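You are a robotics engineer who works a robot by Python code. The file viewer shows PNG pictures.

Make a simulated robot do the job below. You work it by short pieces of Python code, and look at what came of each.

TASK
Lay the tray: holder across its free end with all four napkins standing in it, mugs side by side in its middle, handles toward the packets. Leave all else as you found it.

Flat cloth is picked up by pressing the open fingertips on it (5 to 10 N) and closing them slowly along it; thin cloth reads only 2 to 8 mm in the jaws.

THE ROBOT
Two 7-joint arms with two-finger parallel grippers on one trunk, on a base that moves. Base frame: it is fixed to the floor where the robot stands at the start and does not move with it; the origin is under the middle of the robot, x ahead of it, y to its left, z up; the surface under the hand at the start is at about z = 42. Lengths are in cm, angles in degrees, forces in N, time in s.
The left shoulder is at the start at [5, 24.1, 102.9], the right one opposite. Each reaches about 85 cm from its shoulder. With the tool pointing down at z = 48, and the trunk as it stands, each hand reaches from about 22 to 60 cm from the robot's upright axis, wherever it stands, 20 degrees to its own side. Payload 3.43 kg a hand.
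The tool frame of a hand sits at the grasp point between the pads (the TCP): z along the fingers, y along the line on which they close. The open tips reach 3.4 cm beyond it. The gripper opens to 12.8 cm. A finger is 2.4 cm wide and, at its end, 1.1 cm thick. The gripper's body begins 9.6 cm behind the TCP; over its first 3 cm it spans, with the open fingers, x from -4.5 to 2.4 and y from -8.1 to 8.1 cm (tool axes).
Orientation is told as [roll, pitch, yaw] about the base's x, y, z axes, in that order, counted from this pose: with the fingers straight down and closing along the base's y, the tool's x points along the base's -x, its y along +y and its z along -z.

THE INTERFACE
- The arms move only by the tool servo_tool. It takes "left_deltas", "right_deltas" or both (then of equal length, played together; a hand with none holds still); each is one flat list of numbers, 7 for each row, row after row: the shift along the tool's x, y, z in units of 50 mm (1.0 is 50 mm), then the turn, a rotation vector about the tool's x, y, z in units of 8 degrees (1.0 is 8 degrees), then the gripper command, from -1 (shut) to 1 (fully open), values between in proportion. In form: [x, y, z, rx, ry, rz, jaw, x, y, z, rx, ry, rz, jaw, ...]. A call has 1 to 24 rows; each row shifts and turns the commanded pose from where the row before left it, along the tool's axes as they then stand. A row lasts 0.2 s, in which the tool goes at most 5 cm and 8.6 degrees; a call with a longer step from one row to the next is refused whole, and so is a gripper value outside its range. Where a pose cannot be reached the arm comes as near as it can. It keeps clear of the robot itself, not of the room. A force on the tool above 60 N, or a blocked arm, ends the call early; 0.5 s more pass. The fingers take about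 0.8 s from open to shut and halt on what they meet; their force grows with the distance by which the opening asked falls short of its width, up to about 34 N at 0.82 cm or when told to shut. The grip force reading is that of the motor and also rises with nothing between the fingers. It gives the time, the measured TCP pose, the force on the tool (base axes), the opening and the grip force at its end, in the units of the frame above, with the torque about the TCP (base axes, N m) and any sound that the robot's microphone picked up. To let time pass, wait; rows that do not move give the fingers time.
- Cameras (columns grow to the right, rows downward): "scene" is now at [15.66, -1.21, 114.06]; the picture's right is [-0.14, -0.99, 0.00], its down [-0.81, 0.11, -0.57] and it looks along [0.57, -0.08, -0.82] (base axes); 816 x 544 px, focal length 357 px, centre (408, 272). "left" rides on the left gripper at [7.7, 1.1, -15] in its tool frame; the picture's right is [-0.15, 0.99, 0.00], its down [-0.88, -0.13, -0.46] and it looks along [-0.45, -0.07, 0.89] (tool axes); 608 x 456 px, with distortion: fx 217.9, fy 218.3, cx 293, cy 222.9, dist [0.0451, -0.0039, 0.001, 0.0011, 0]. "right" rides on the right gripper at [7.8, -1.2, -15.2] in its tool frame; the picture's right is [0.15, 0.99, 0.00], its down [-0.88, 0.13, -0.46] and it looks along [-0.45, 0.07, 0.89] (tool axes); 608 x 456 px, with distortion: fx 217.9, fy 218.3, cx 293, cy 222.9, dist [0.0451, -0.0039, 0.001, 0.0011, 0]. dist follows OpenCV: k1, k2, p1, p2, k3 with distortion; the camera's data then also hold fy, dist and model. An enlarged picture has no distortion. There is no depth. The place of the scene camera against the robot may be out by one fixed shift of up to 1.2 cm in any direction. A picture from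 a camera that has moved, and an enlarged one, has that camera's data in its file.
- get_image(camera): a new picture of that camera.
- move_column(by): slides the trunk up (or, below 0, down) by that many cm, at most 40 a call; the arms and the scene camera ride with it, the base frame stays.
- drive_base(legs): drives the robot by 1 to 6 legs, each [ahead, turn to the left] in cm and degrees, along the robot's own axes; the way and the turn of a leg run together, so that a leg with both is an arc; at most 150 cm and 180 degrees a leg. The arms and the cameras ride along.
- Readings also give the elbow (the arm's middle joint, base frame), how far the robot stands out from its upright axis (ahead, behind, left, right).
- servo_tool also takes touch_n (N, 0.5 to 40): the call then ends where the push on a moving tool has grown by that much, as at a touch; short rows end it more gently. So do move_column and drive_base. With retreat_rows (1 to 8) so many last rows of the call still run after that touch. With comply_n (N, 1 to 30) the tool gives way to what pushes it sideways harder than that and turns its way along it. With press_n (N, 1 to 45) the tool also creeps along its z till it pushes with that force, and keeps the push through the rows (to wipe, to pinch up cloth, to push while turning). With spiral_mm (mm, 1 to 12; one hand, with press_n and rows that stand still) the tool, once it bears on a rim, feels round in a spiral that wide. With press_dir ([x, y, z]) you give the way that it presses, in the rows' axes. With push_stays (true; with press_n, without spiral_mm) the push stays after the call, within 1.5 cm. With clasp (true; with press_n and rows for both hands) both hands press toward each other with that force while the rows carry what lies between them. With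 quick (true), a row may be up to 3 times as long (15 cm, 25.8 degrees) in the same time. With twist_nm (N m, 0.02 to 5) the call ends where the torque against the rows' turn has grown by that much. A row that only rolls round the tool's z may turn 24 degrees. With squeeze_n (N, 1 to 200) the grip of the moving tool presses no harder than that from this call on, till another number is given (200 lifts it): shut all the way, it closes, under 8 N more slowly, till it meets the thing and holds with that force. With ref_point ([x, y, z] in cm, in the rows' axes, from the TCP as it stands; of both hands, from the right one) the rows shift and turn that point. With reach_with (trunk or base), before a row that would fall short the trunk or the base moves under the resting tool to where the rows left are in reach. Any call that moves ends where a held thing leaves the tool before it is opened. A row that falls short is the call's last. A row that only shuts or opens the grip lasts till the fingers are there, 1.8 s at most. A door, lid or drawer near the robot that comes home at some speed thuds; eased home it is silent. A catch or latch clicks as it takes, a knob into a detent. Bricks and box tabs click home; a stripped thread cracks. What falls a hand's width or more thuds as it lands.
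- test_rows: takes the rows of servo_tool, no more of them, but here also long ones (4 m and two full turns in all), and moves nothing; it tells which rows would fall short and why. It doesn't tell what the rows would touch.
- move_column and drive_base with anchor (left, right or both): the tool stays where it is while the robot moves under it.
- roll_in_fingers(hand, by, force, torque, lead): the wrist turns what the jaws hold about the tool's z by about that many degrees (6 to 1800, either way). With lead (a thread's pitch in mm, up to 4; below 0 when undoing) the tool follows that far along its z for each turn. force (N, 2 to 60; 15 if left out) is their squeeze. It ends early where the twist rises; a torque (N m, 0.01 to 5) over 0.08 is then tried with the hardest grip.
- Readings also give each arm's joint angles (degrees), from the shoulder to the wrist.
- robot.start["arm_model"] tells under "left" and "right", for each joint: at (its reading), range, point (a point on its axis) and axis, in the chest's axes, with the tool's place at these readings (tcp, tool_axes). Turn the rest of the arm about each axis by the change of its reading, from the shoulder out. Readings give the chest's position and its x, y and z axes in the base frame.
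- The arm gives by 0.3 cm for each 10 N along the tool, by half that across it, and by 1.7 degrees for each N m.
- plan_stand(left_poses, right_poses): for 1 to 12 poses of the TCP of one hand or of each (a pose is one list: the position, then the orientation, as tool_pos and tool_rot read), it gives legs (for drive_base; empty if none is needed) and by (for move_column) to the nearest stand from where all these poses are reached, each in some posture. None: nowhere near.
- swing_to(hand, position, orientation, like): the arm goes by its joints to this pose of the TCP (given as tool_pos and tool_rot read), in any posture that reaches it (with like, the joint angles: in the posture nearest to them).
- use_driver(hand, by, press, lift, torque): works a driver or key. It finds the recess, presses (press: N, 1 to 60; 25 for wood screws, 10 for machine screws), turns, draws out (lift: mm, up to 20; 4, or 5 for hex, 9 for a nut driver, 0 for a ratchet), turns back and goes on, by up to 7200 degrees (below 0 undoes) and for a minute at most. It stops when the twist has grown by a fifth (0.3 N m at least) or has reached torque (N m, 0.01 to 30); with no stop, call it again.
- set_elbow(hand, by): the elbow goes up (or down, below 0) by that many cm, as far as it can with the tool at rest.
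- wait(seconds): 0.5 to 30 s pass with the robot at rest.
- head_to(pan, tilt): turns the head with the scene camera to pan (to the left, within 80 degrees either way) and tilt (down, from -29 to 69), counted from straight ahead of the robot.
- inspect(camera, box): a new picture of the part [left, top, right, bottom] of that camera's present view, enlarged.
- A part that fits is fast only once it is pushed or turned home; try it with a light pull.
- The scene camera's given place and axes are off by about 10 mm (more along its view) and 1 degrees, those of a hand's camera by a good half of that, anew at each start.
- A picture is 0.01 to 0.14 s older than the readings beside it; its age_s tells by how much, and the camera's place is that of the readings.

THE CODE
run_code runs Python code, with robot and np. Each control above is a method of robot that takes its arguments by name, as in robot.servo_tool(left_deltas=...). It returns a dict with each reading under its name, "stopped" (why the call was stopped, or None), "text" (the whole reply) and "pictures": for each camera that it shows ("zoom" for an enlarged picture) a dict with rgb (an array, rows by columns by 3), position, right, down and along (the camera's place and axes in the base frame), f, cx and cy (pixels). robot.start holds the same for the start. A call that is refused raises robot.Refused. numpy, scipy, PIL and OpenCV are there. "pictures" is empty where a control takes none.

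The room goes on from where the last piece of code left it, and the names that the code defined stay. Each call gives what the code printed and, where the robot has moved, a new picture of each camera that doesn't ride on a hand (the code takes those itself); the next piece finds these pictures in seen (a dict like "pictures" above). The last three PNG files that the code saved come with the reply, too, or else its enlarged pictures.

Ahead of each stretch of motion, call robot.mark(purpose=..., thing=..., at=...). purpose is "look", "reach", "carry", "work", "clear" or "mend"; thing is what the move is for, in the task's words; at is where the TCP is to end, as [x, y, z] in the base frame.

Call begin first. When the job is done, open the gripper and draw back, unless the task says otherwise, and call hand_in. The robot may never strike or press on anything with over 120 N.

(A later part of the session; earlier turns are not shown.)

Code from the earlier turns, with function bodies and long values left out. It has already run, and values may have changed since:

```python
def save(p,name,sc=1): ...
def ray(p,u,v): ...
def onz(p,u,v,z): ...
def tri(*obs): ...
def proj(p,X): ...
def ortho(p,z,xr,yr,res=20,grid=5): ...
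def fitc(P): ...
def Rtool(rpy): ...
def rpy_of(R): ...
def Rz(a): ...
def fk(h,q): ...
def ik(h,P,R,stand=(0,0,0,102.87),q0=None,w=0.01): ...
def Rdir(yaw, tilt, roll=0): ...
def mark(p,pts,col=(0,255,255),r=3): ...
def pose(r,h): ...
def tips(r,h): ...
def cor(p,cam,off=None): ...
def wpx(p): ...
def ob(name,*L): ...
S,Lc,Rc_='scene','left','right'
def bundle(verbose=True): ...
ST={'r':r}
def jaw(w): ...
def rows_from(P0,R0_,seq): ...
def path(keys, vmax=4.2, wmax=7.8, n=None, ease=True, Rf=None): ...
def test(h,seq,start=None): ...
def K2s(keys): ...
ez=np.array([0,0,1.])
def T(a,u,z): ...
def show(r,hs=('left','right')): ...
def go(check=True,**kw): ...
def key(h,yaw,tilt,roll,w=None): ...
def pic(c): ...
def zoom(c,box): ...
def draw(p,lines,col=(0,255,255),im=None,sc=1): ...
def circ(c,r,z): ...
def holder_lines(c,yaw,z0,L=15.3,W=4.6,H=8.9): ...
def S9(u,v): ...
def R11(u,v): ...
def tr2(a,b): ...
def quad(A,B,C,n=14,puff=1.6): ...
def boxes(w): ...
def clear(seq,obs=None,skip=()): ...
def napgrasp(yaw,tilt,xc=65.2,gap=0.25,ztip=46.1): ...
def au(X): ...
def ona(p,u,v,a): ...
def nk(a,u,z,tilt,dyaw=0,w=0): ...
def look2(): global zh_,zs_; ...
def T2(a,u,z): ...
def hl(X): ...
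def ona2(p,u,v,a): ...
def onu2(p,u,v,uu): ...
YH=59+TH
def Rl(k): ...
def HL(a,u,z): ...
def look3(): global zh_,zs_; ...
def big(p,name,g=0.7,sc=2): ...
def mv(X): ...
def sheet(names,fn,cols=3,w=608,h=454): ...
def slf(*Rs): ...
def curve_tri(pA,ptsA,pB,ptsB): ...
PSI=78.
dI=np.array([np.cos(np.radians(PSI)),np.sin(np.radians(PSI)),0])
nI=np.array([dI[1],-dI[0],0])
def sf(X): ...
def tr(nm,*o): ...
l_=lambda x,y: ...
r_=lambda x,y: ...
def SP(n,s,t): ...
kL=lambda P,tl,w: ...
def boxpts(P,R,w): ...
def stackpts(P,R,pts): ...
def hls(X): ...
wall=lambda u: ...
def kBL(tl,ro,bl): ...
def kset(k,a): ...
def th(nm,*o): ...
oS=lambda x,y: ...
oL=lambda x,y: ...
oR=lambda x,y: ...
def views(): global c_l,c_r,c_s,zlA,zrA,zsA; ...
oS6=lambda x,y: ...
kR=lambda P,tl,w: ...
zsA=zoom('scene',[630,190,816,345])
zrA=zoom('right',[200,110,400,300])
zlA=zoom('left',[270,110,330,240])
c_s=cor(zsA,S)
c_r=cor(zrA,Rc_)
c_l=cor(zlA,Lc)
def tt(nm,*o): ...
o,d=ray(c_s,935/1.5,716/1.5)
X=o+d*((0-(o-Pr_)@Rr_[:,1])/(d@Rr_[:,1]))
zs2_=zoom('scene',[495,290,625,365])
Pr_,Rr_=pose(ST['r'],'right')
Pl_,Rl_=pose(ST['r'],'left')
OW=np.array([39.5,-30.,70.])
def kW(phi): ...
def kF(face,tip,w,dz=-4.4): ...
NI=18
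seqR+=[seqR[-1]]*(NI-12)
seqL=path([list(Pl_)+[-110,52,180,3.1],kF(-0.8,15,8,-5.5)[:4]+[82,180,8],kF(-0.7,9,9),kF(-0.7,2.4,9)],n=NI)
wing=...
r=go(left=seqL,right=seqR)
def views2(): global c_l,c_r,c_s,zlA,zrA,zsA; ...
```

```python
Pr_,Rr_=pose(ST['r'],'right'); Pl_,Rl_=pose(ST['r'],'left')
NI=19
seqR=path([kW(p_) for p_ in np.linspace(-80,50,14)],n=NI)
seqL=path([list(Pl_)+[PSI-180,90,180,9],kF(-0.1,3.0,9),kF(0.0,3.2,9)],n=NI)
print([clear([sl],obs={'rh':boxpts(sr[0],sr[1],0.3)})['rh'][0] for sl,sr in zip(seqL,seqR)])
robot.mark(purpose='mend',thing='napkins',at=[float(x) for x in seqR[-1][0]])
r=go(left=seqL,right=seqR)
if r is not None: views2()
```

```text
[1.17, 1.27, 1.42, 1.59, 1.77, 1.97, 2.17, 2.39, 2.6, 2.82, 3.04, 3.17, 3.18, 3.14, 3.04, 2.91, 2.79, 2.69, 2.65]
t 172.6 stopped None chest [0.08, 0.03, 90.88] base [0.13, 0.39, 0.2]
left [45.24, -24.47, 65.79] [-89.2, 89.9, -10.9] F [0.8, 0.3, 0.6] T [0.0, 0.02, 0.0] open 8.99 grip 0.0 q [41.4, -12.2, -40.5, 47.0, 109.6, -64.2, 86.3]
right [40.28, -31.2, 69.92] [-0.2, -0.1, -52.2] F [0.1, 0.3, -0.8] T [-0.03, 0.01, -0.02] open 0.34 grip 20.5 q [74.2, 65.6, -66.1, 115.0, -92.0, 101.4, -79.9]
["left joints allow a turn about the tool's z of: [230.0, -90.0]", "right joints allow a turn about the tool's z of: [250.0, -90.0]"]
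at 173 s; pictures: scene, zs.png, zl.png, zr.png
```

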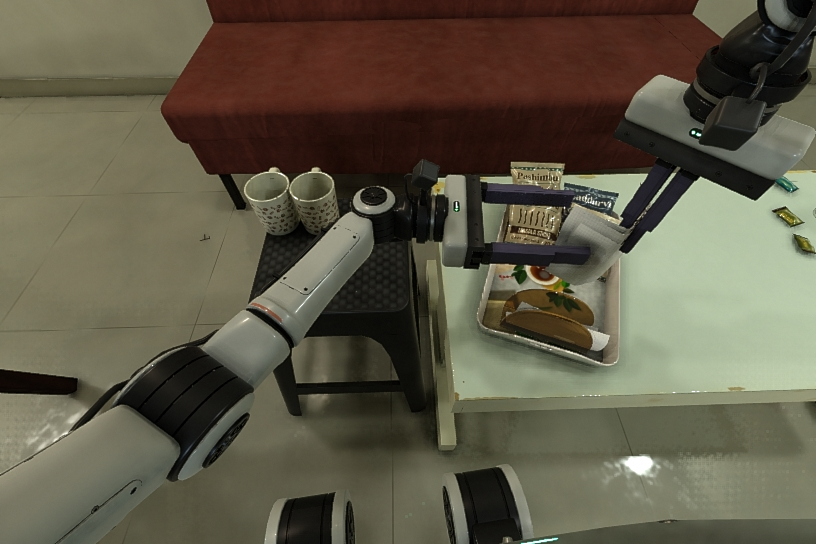

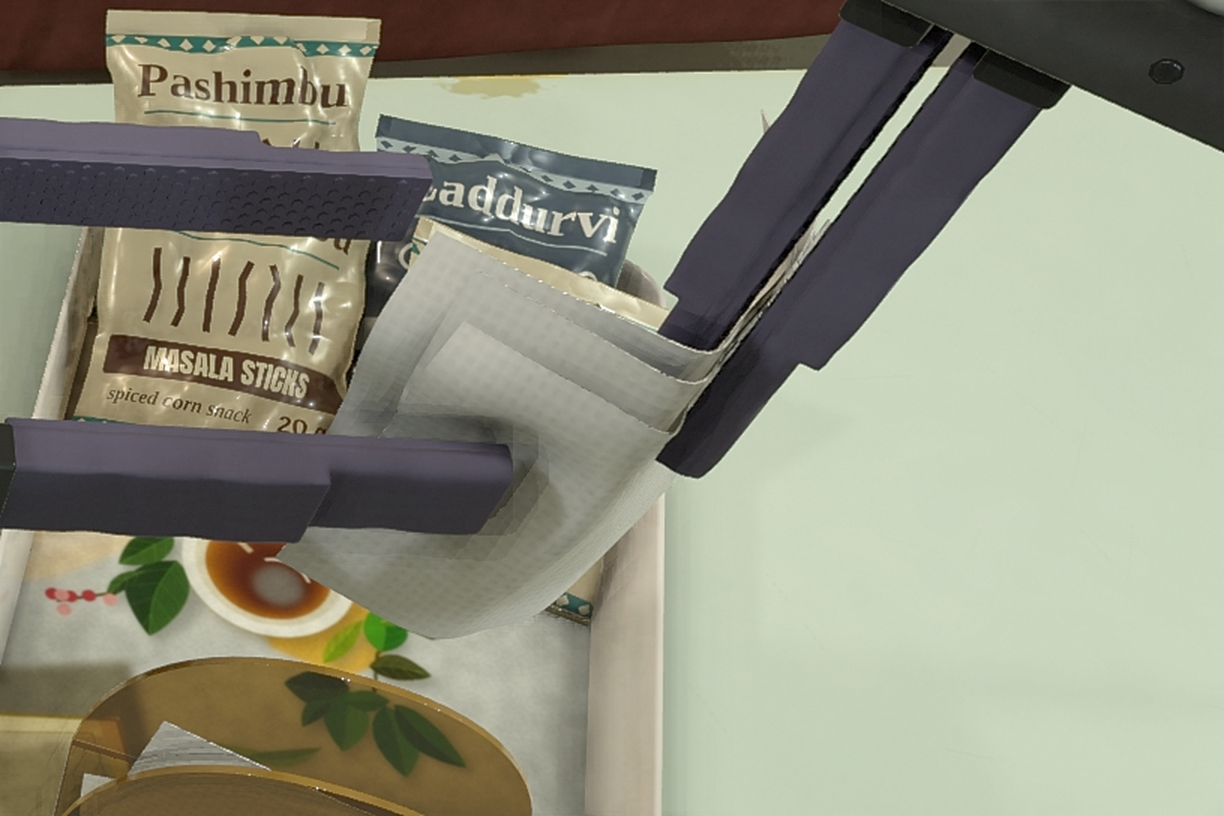

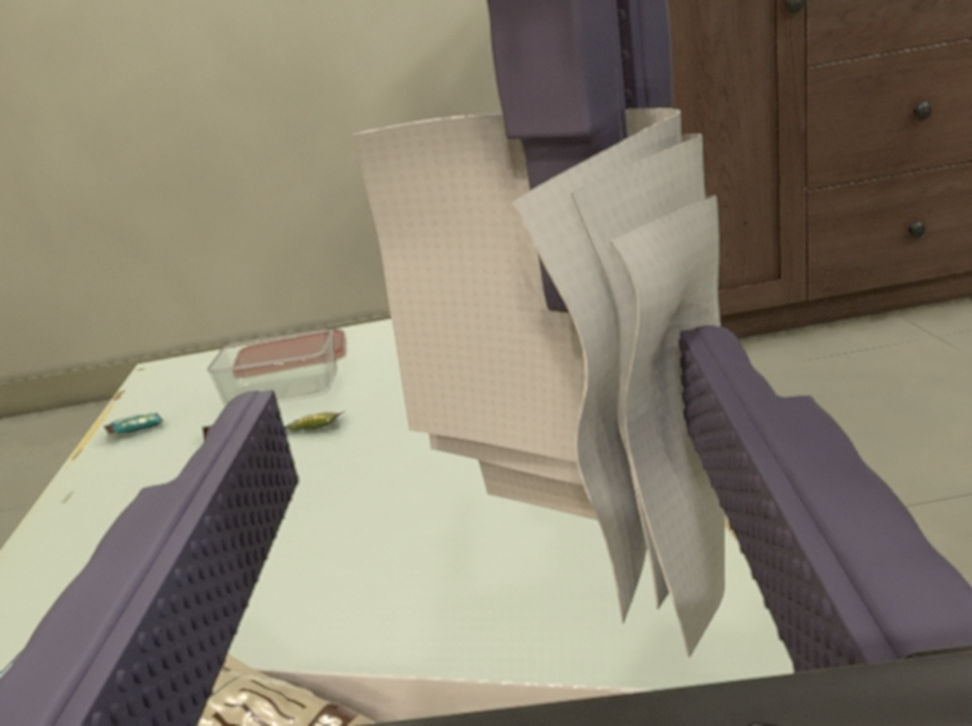

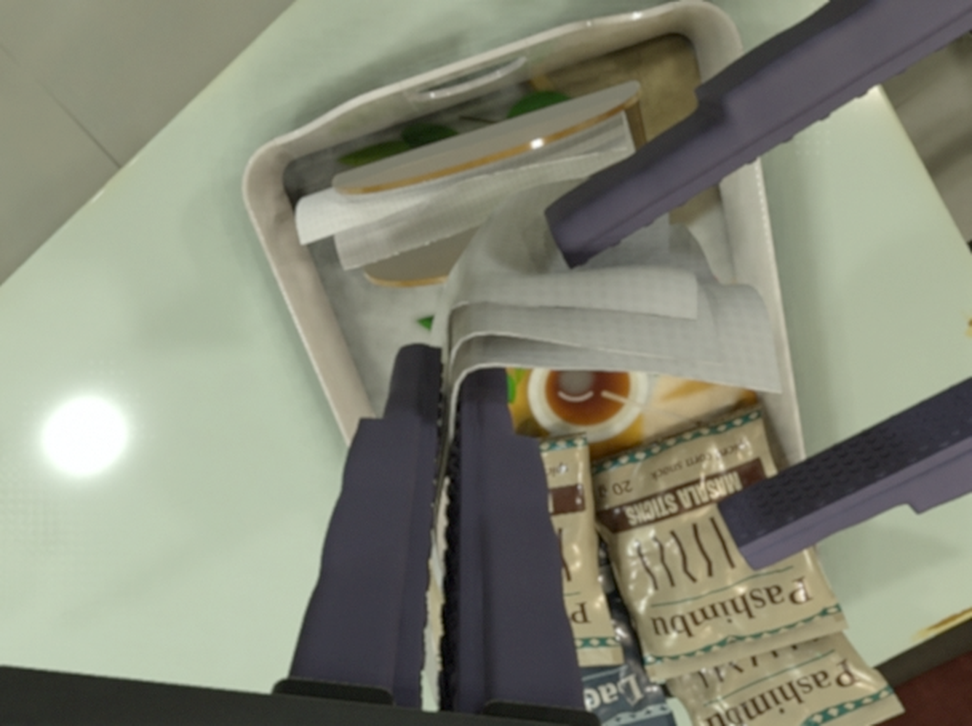

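```python
Pr_,Rr_=pose(ST['r'],'right'); Pl_,Rl_=pose(ST['r'],'left')
seqR=path([kW(p_) for p_ in np.linspace(50,-10,7)],n=11); seqR+=[seqR[-1]]*2
seqR+=path([kW(-10),kW(6)],n=5)
seqL=path([list(Pl_)+[PSI-180,90,180,9],kF(-0.2,3.0,3.5),kF(-0.4,2.7,0.9)],n=8); seqL+=[seqL[-1]]*5
seqL+=[(seqL[-1][0],seqL[-1][1],jaw(7))]*2+path([seqL[-1][0].tolist()+[PSI-180,90,180,7],kF(-3,6.5,7)],n=3)
print(len(seqL),len(seqR),[clear([sl],obs={'rh':boxpts(sr[0],sr[1],0.3)})['rh'][0] for sl,sr in zip(seqL,seqR)])
robot.mark(purpose='mend',thing='napkins',at=[float(x) for x in seqR[-1][0]])
r=go(left=seqL[:13],right=seqR[:13])
zq=zoom('right',[200,110,400,300]); big(zq,'zr0.png',0.7,1.2)
if r is not None and r['left_opening']<1.3:
    r=go(left=seqL[13:],right=seqR[13:])
zlA=zoom('left',[200,110,380,280]); big(zlA,'zl.png',0.7,1.6)
zrA=zoom('right',[200,110,400,300]); big(zrA,'zr.png',0.7,1.6)
```

```text
18 18 [2.74, 2.86, 2.99, 3.09, 3.14, 2.86, 2.84, 2.93, 2.94, 2.83, 2.78, 2.78, 2.78, 3.56, 3.63, 4.74, 5.94, 7.16]
t 176.4 stopped None chest [0.08, 0.03, 90.88] base [0.13, 0.39, 0.2]
left [41.02, -24.03, 65.58] [-11.7, 89.7, 66.3] F [-0.3, -0.6, 0.6] T [-0.01, 0.0, 0.02] open 0.92 grip 0.1 q [33.5, -7.5, -43.8, 62.8, 105.9, -60.2, 93.0]
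right [39.02, -31.51, 69.95] [-0.2, 0.2, -112.2] F [0.0, 0.4, 0.0] T [-0.04, 0.03, 0.03] open 0.34 grip 21.0 q [72.3, 67.9, -64.0, 117.6, -91.3, 101.4, -19.8]
["left joints allow a turn about the tool's z of: [260.0, -80.0]", "right joints allow a turn about the tool's z of: [190.0, -150.0]"]
t 178.1 stopped None chest [0.08, 0.03, 90.88] base [0.13, 0.39, 0.2]
left [41.87, -20.39, 65.39] [105.6, 89.7, -176.6] F [-0.4, -0.2, 0.5] T [-0.01, -0.01, -0.02] open 7.04 grip 0.1 q [33.0, -3.3, -41.4, 65.5, 107.6, -63.4, 93.7]
right [39.31, -31.42, 69.94] [-0.2, 0.1, -95.9] F [-0.1, 1.1, 0.3] T [0.04, 0.04, 0.0] open 0.34 grip 20.5 q [72.2, 67.4, -63.8, 117.2, -91.4, 101.7, -35.9]
["left joints allow a turn about the tool's z of: [260.0, -80.0]", "right joints allow a turn about the tool's z of: [200.0, -130.0]"]
at 178 s; pictures: scene, zr0.png, zl.png, zr.png
```

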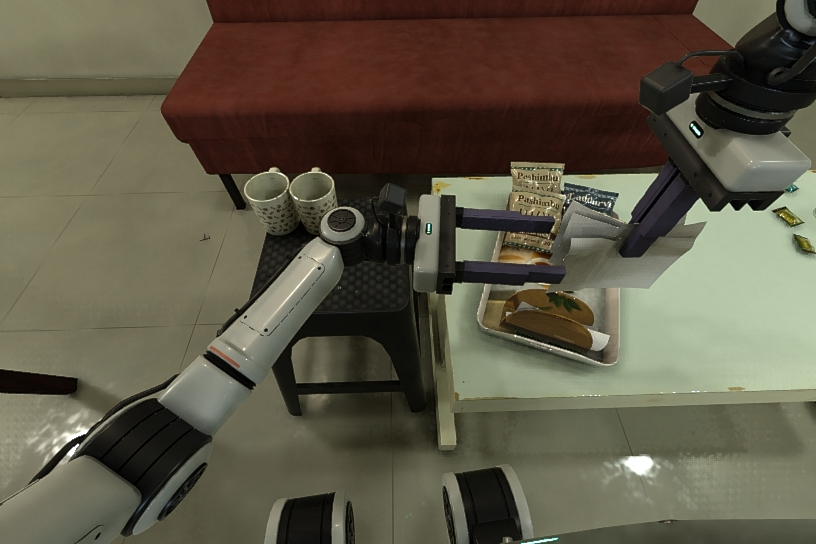

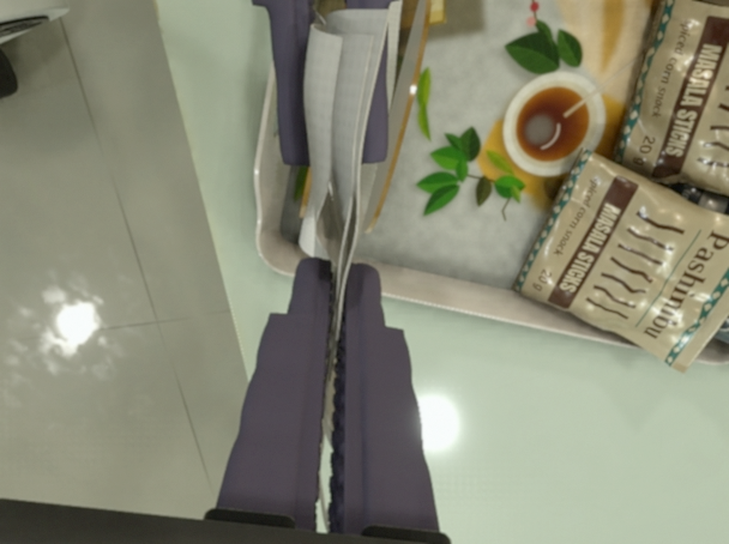

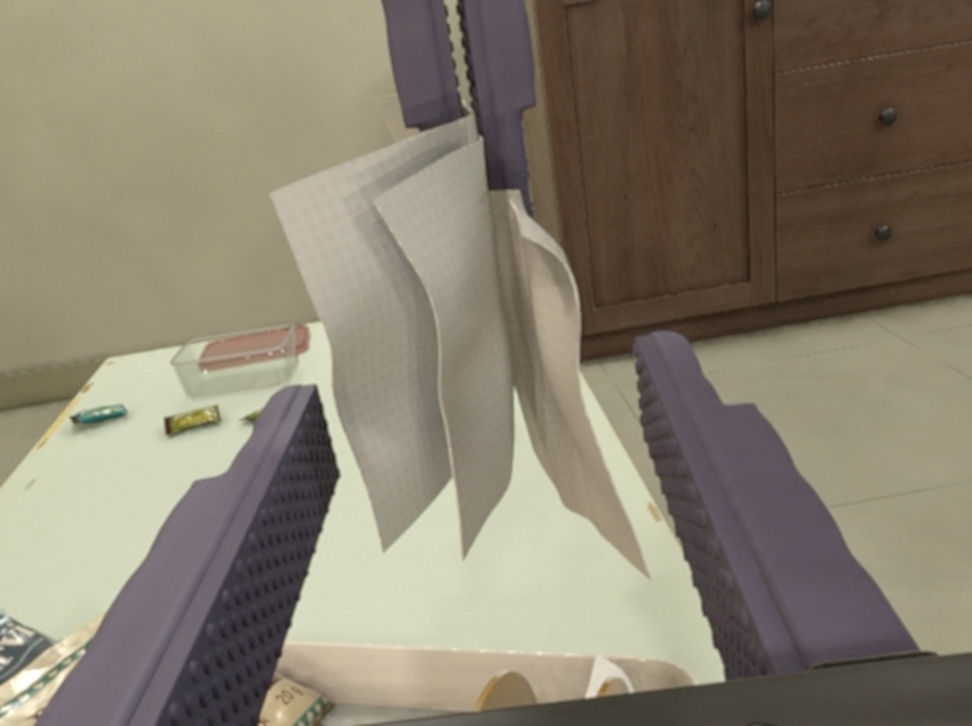

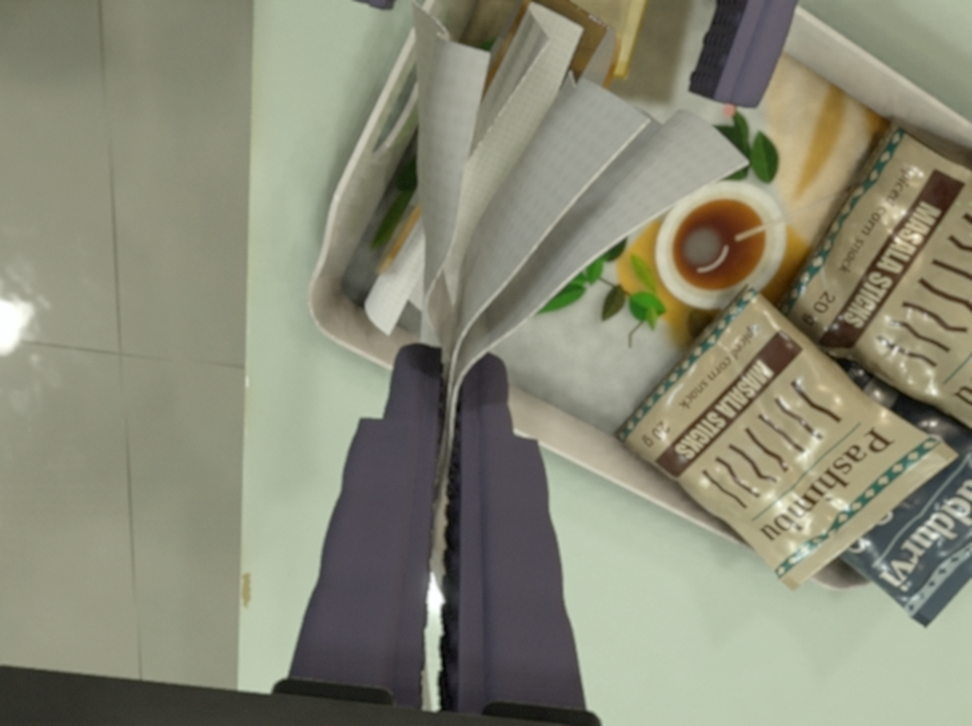

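```python
zsA=zoom('scene',[520,170,730,310]); big(zsA,'zs.png',0.7,1.5)
zlA=zoom('left',[200,110,380,280]); zrA=zoom('right',[200,110,400,300])
c_s=cor(zsA,S); c_l=cor(zlA,Lc); c_r=cor(zrA,Rc_)
Pr_,Rr_=pose(ST['r'],'right')
oL6=lambda x,y:(c_l,x/1.6,y/1.6)
tt('n2 bot',oL6(649,577),oR(412,2)); tt('n2 top',oL6(510,198),oR(490,52))
tt('n3 bot',oL6(464,559),oR(569,71)); tt('n3 top',oL6(375,201),oR(650,117))
tt('n4 top',oL6(271,192),oR(748,162))
for zz in (7.5,8,8.5):
    o,d=ray(c_l,384/1.6,551/1.6); X=o+d*((zz-(o-Pr_)@Rr_[:,2])/(d@Rr_[:,2])); print('n4 bot',((X-Pr_)@Rr_).round(1))
```

```text
n2 bot tool [ 8.45 -2.38  9.59] [0.07, 0.07]
n2 top tool [ 7.9  -0.36  0.01] [0.13, 0.13]
n3 bot tool [7.39 2.08 8.74] [0.1, 0.1]
n3 top tool [ 7.29  2.51 -0.31] [0.07, 0.07]
n4 top tool [ 6.86  4.49 -0.72] [0.26, 0.26]
n4 bot [8.4 4.  7.5]
n4 bot [7.5 4.1 8. ]
n4 bot [6.6 4.2 8.5]
at 178 s; pictures: zs.png
```

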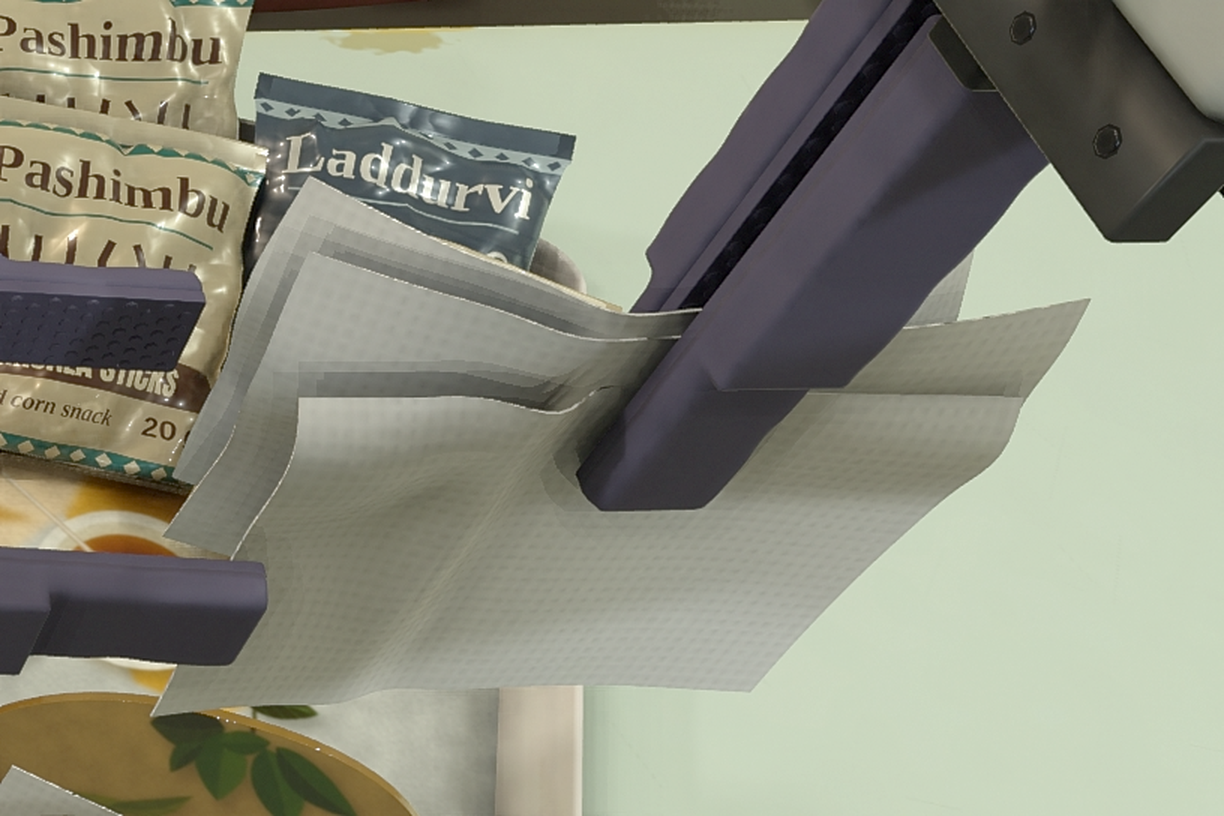

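```python
Pr_,Rr_=pose(ST['r'],'right'); Pl_,Rl_=pose(ST['r'],'left')
OBv=OW+dI*1.5+nI*0.1
def kB_(phi):
    R=Rdir(PSI+phi,0,180); return list(OBv-R[:,0]*3.0)+[PSI+phi,0,180,0]
sL=path([list(Pl_)+[PSI-180,90,180,7],kF(-4.3,7.3,9,-5.2),kF(-4.2,4.5,9,-6),kF(-3.8,2.8,8,-6)],n=5)
sL+=[(kp[:3],Rdir(PSI-180,90,180),jaw(0.7)) for kp in [np.array(kF(-0.15,2.8,0.7,-6))]*5]
sR=path([list(Pr_)+[PSI+6,0,180,0],kB_(6)],n=5)+path([kB_(6),kB_(8)],n=5)
sR2=path([kB_(p_) for p_ in np.linspace(8,32,4)],n=5); sR2+=[sR2[-1]]
sL2=[sL[-1]]*6
print([clear([sl],obs={'rh':boxpts(sr[0],sr[1],0.3)})['rh'][0] for sl,sr in zip(sL+sL2,sR+sR2)])
robot.mark(purpose='mend',thing='napkins',at=[float(x) for x in sR2[-1][0]])
r=go(left=sL+sL2,right=sR+sR2)
zq=zoom('right',[200,90,400,300]); big(zq,'zr0.png',0.7,1.2)
if r is not None:
    Pl_,Rl_=pose(ST['r'],'left')
    sL3=[(Pl_,Rl_,jaw(6))]*2+path([list(Pl_)+[PSI-180,90,180,6],kF(-3.5,9,7,-6)],n=5)
    sR3=[sR2[-1]]*1+path([kB_(32),kB_(12)],n=6)
    r=go(left=sL3,right=sR3)
zlA=zoom('left',[200,110,380,280]); big(zlA,'zl.png',0.7,1.6)
zrA=zoom('right',[200,100,400,300]); big(zrA,'zr.png',0.7,1.6)
```

```text
[8.02, 7.32, 6.0, 4.83, 4.22, 3.27, 3.26, 3.24, 3.23, 3.23, 3.14, 3.0, 2.82, 2.68, 2.62, 2.62]
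t 181.9 stopped None chest [0.08, 0.03, 90.88] base [0.13, 0.39, 0.2]
left [40.96, -23.92, 64.06] [-69.0, 89.7, 9.0] F [0.2, -0.3, -0.4] T [0.0, 0.0, 0.02] open 0.85 grip 0.1 q [33.0, -8.5, -42.5, 59.6, 106.0, -61.4, 89.6]
right [40.82, -31.29, 70.2] [0.2, -0.2, -70.1] F [-0.1, -0.6, 0.6] T [-0.03, 0.02, -0.03] open 0.34 grip 20.6 q [72.7, 64.7, -63.8, 114.0, -92.8, 102.5, -62.6]
["left joints allow a turn about the tool's z of: [260.0, -100.0]", "right joints allow a turn about the tool's z of: [230.0, -110.0]"]
t 183.9 stopped None chest [0.08, 0.03, 90.9] base [0.13, 0.39, 0.2]
left [42.13, -17.97, 64.04] [128.7, 89.7, -153.1] F [0.1, -0.2, 0.4] T [0.0, 0.02, -0.03] open 7.01 grip 0.1 q [31.1, -1.0, -39.5, 65.8, 108.1, -65.9, 91.5]
right [39.97, -31.65, 69.94] [0.1, -0.2, -89.9] F [0.4, -0.1, -0.3] T [0.02, 0.0, 0.04] open 0.34 grip 21.0 q [73.3, 66.6, -65.1, 115.6, -92.1, 101.5, -42.7]
["left joints allow a turn about the tool's z of: [260.0, -100.0]", "right joints allow a turn about the tool's z of: [210.0, -130.0]"]
at 184 s; pictures: scene, zr0.png, zl.png, zr.png
```

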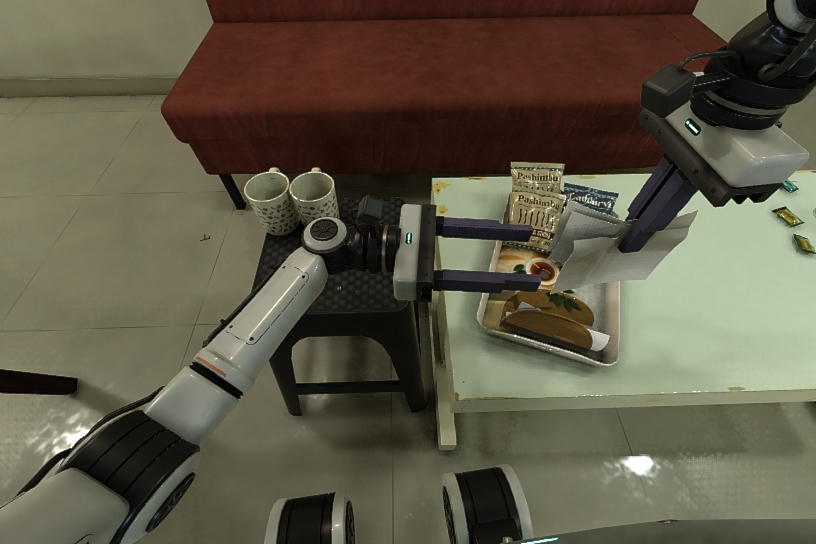

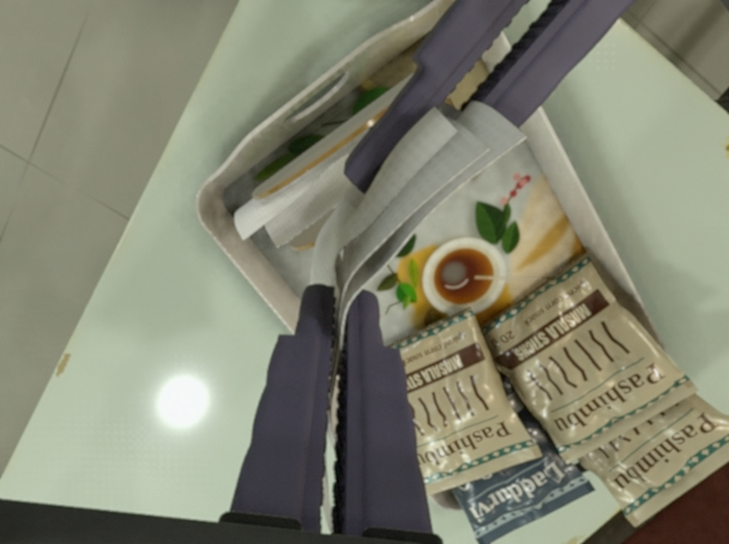

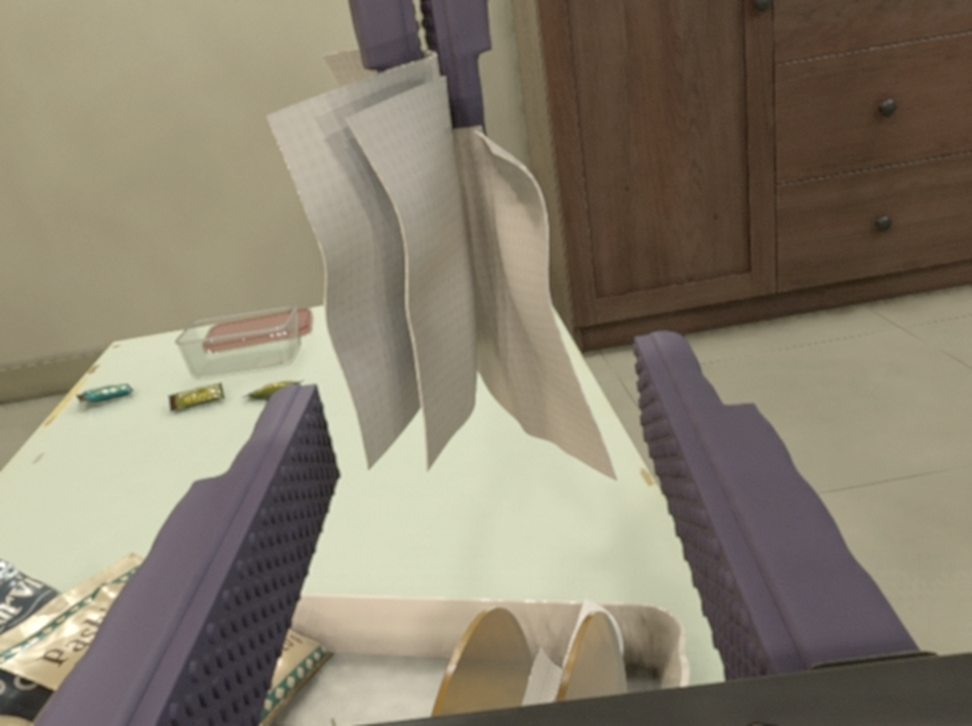

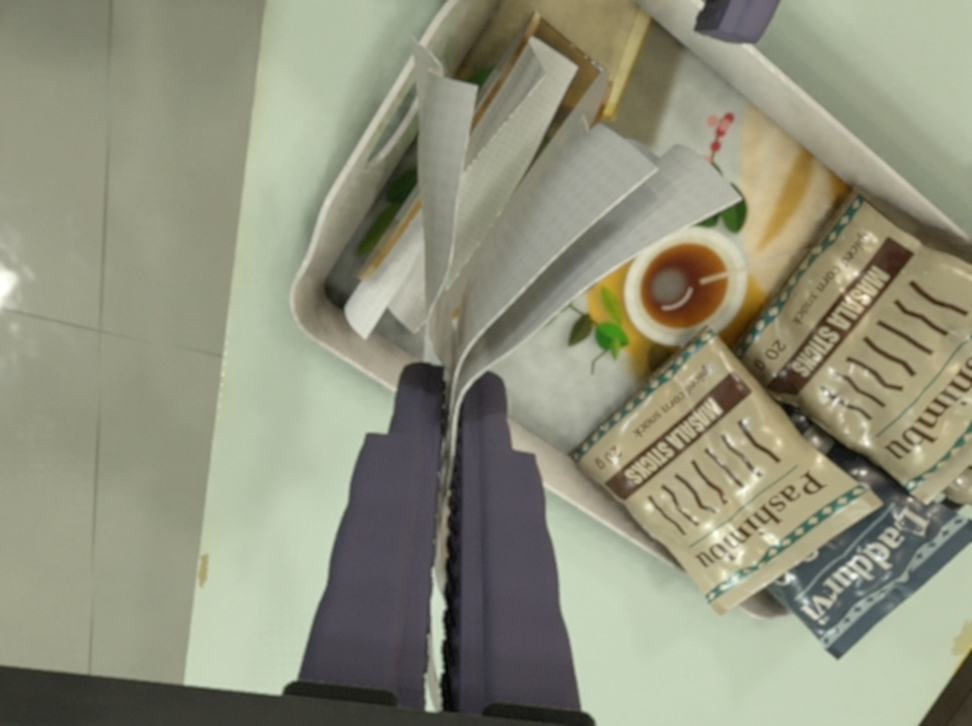

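```python
Pr_,Rr_=pose(ST['r'],'right'); Pl_,Rl_=pose(ST['r'],'left')
RN=Rdir(-110,50,180)
tipN=HL(-1.2,6.9,9.2)
PLp=tipN-RN[:,2]*3.4
NI=10
seqL=path([list(Pl_)+[PSI-180,90,180,7],list(HL(-2.0,12.5,16))+[-108,64,180,3],list(PLp)+[-110,50,180,2.6]],n=NI)
seqR=path([list(Pr_)+[PSI+12,0,180,0],list(HL(0.5,-18,26))+[YH+8,0,180,0]],n=NI)
print(clear(seqL),hl(PLp))
robot.mark(purpose='mend',thing='napkins',at=[float(x) for x in PLp])
r=go(left=seqL,right=seqR)
if r is not None:
    zsA=zoom('scene',[470,255,630,365]); big(zsA,'zs.png',0.6,1.5)
    zlA=zoom('left',[255,150,330,250]); big(zlA,'zl.png',0.7,2)
    zsP=zoom('scene',[660,200,816,350]); big(zsP,'zp.png',0.7,1.3)
    c_s=cor(zsA,S); c_l=cor(zlA,Lc)
```

```text
{'packets': (17.38, 'tip-1', 9), 'rim': (3.42, 'tip+1', 9), 'table': (8.38, 'tip-1', 9), 'stool': (11.62, 'body', 9), 'holder': (2.42, 'tip+1', 9), 'mugs': (11.51, 'wrist', 2)} [-1.49  9.49 11.39]
t 187.0 stopped None chest [0.08, 0.03, 90.86] base [0.13, 0.39, 0.2]
left [44.24, -19.97, 53.39] [0.1, 50.1, 69.7] F [-0.2, -0.9, -0.2] T [0.01, -0.04, -0.02] open 3.11 grip 0.2 q [50.6, -8.4, -59.4, 47.7, 86.5, -67.3, 104.3]
right [33.3, -45.56, 67.98] [-0.1, 0.3, -108.2] F [0.0, 0.3, -1.8] T [-0.01, 0.01, 0.02] open 0.34 grip 20.7 q [65.3, 94.4, -65.3, 116.4, -88.1, 89.2, -49.6]
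["left joints allow a turn about the tool's z of: [270.0, -60.0]", "right joints allow a turn about the tool's z of: [220.0, -120.0]"]
at 187 s; pictures: scene, zs.png, zl.png, zp.png
```

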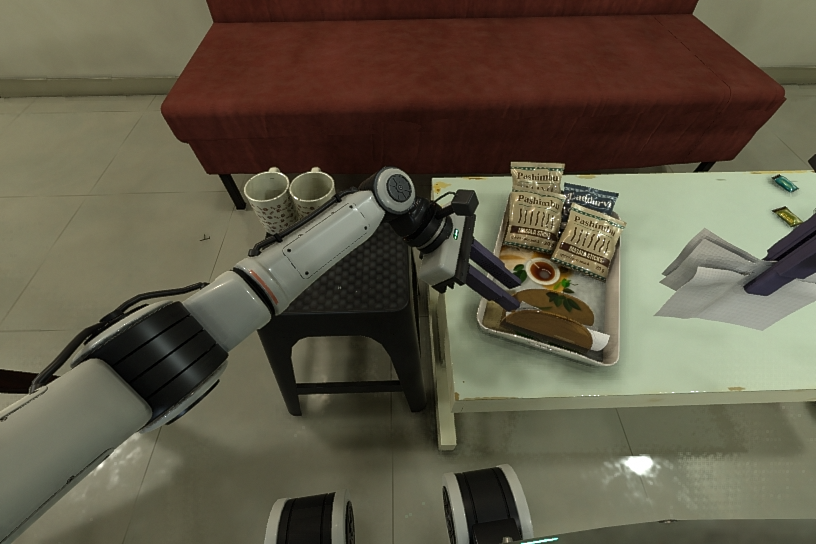

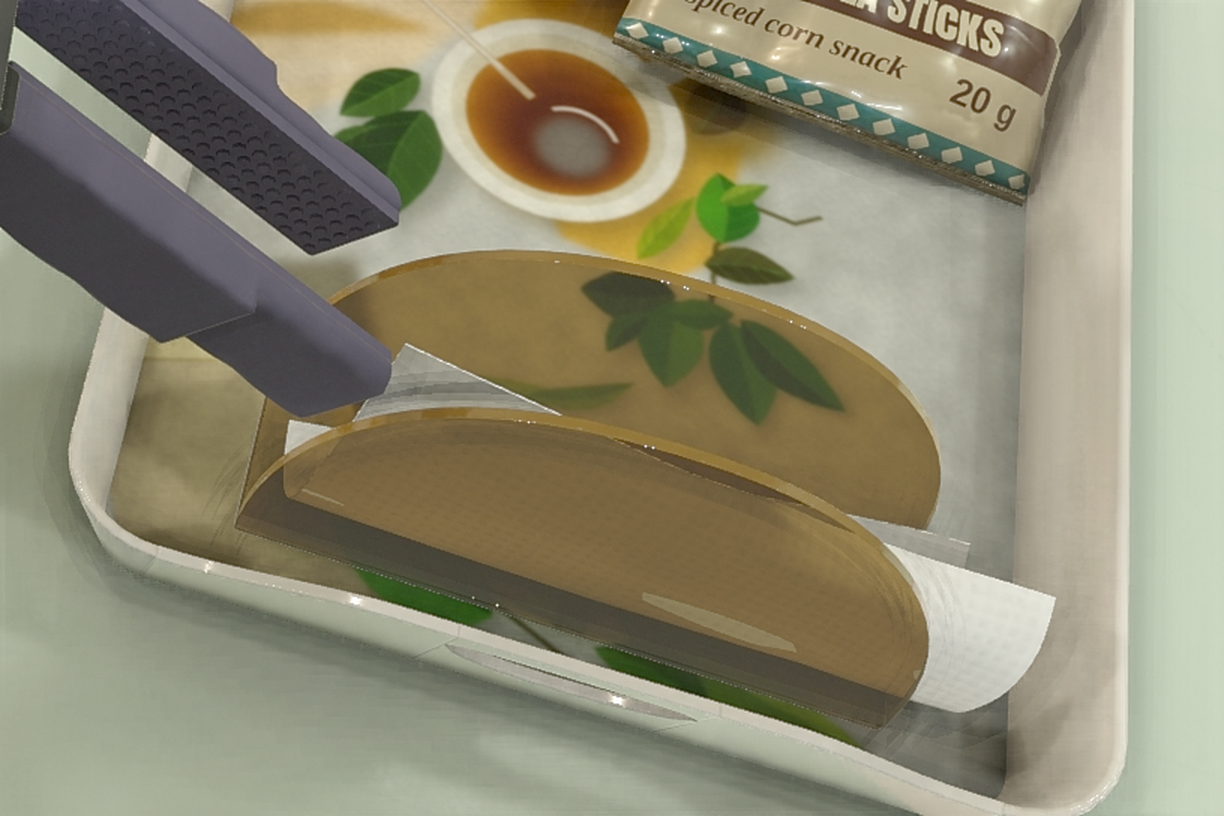

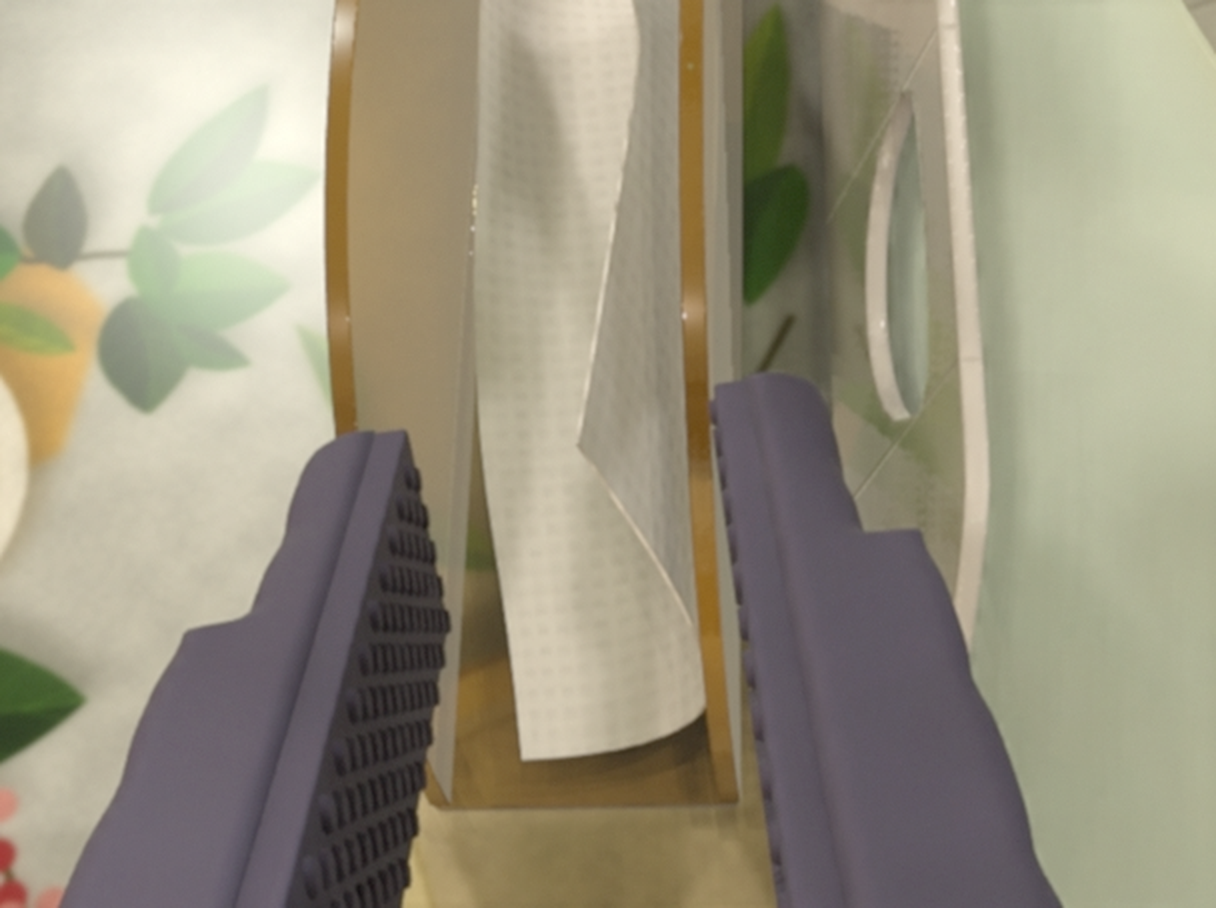

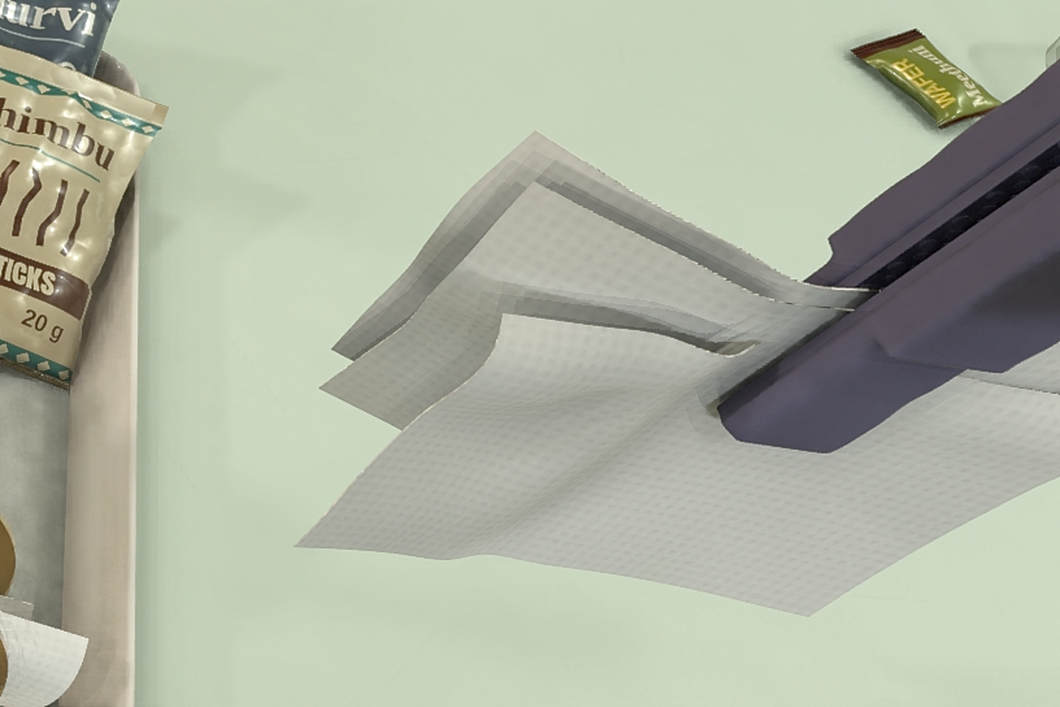

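```python
X1=th('n1 TL',oS(406,345),oL(578,445))
Pl_,Rl_=pose(ST['r'],'left'); print('corner in tool',((X1-Pl_)@Rl_).round(2))
zN=RN[:,2]
def tipk(a,u,h,w): return (HL(a,u,h)-zN*3.4,RN,jaw(w))
seqL=[tipk(-1.0,6.4,8.7,2.0),tipk(-0.9,5.8,8.05,2.0),tipk(-0.85,5.4,7.7,2.0),tipk(-0.6,5.35,7.65,1.5),tipk(-0.2,5.35,7.65,1.1),tipk(0.05,5.3,7.6,1.1),tipk(0.05,5.3,7.6,1.1)]
seqL2=[tipk(0.1,4.9,7.15,1.1),tipk(0.15,4.3,6.55,1.1),tipk(0.2,3.8,6.1,1.1)]+[tipk(0.2,3.8,6.1,0)]*4
for s0 in seqL+seqL2[:4]: print(clear([s0],skip=('packets','stool','mugs','table')),((X1-s0[0])@s0[1]).round(2))
robot.mark(purpose='mend',thing='napkins',at=[float(x) for x in seqL2[-1][0]])
r=go(left=seqL)
zlA=zoom('left',[255,150,330,250]); big(zlA,'zl.png',0.7,2)
zsA=zoom('scene',[470,255,630,365]); big(zsA,'zs.png',0.6,1.5)
```

```text
n1 TL [-0.96  5.64  7.93] [0.06, 0.06]
corner in tool [0.06 0.17 5.32]
{'rim': (3.17, 'tip+1', 0), 'holder': (1.7, 'tip+1', 0)} [-0.1   0.04  4.48]
{'rim': (2.73, 'tip+1', 0), 'holder': (0.81, 'tip+1', 0)} [0.   0.07 3.59]
{'rim': (2.54, 'tip+1', 0), 'holder': (0.28, 'tip+1', 0)} [0.01 0.08 3.06]
{'rim': (2.92, 'tip+1', 0), 'holder': (0.19, 'tip+1', 0)} [0.   0.32 2.97]
{'rim': (3.44, 'tip+1', 0), 'holder': (0.21, 'tip+1', 0)} [-0.03  0.72  2.93]
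{'rim': (3.64, 'tip+1', 0), 'holder': (0.36, 'tip+1', 0)} [-0.04  0.96  2.84]
{'rim': (3.64, 'tip+1', 0), 'holder': (0.36, 'tip+1', 0)} [-0.04  0.96  2.84]
{'rim': (3.54, 'tip+1', 0), 'holder': (0.2, 'tip-1', 0)} [0.05 0.97 2.24]
{'rim': (3.45, 'tip+1', 0), 'holder': (0.19, 'tip-1', 0)} [0.12 0.95 1.4 ]
{'rim': (3.17, 'fing+1', 0), 'holder': (0.2, 'tip-1', 0)} [0.14 0.94 0.72]
{'rim': (3.57, 'fing+1', 0), 'holder': (0.75, 'tip-1', 0)} [0.14 0.94 0.72]
t 188.5 stopped None chest [0.08, 0.02, 90.86] base [0.13, 0.39, 0.2]
left [44.03, -22.22, 52.12] [-0.7, 50.1, 69.4] F [-0.2, 0.2, 1.0] T [-0.02, -0.01, 0.02] open 1.1 grip 0.1 q [51.1, -13.7, -59.0, 39.1, 86.1, -65.1, 100.4]
["left joints allow a turn about the tool's z of: [270.0, -70.0]"]
at 189 s; pictures: scene, zl.png, zs.png
```

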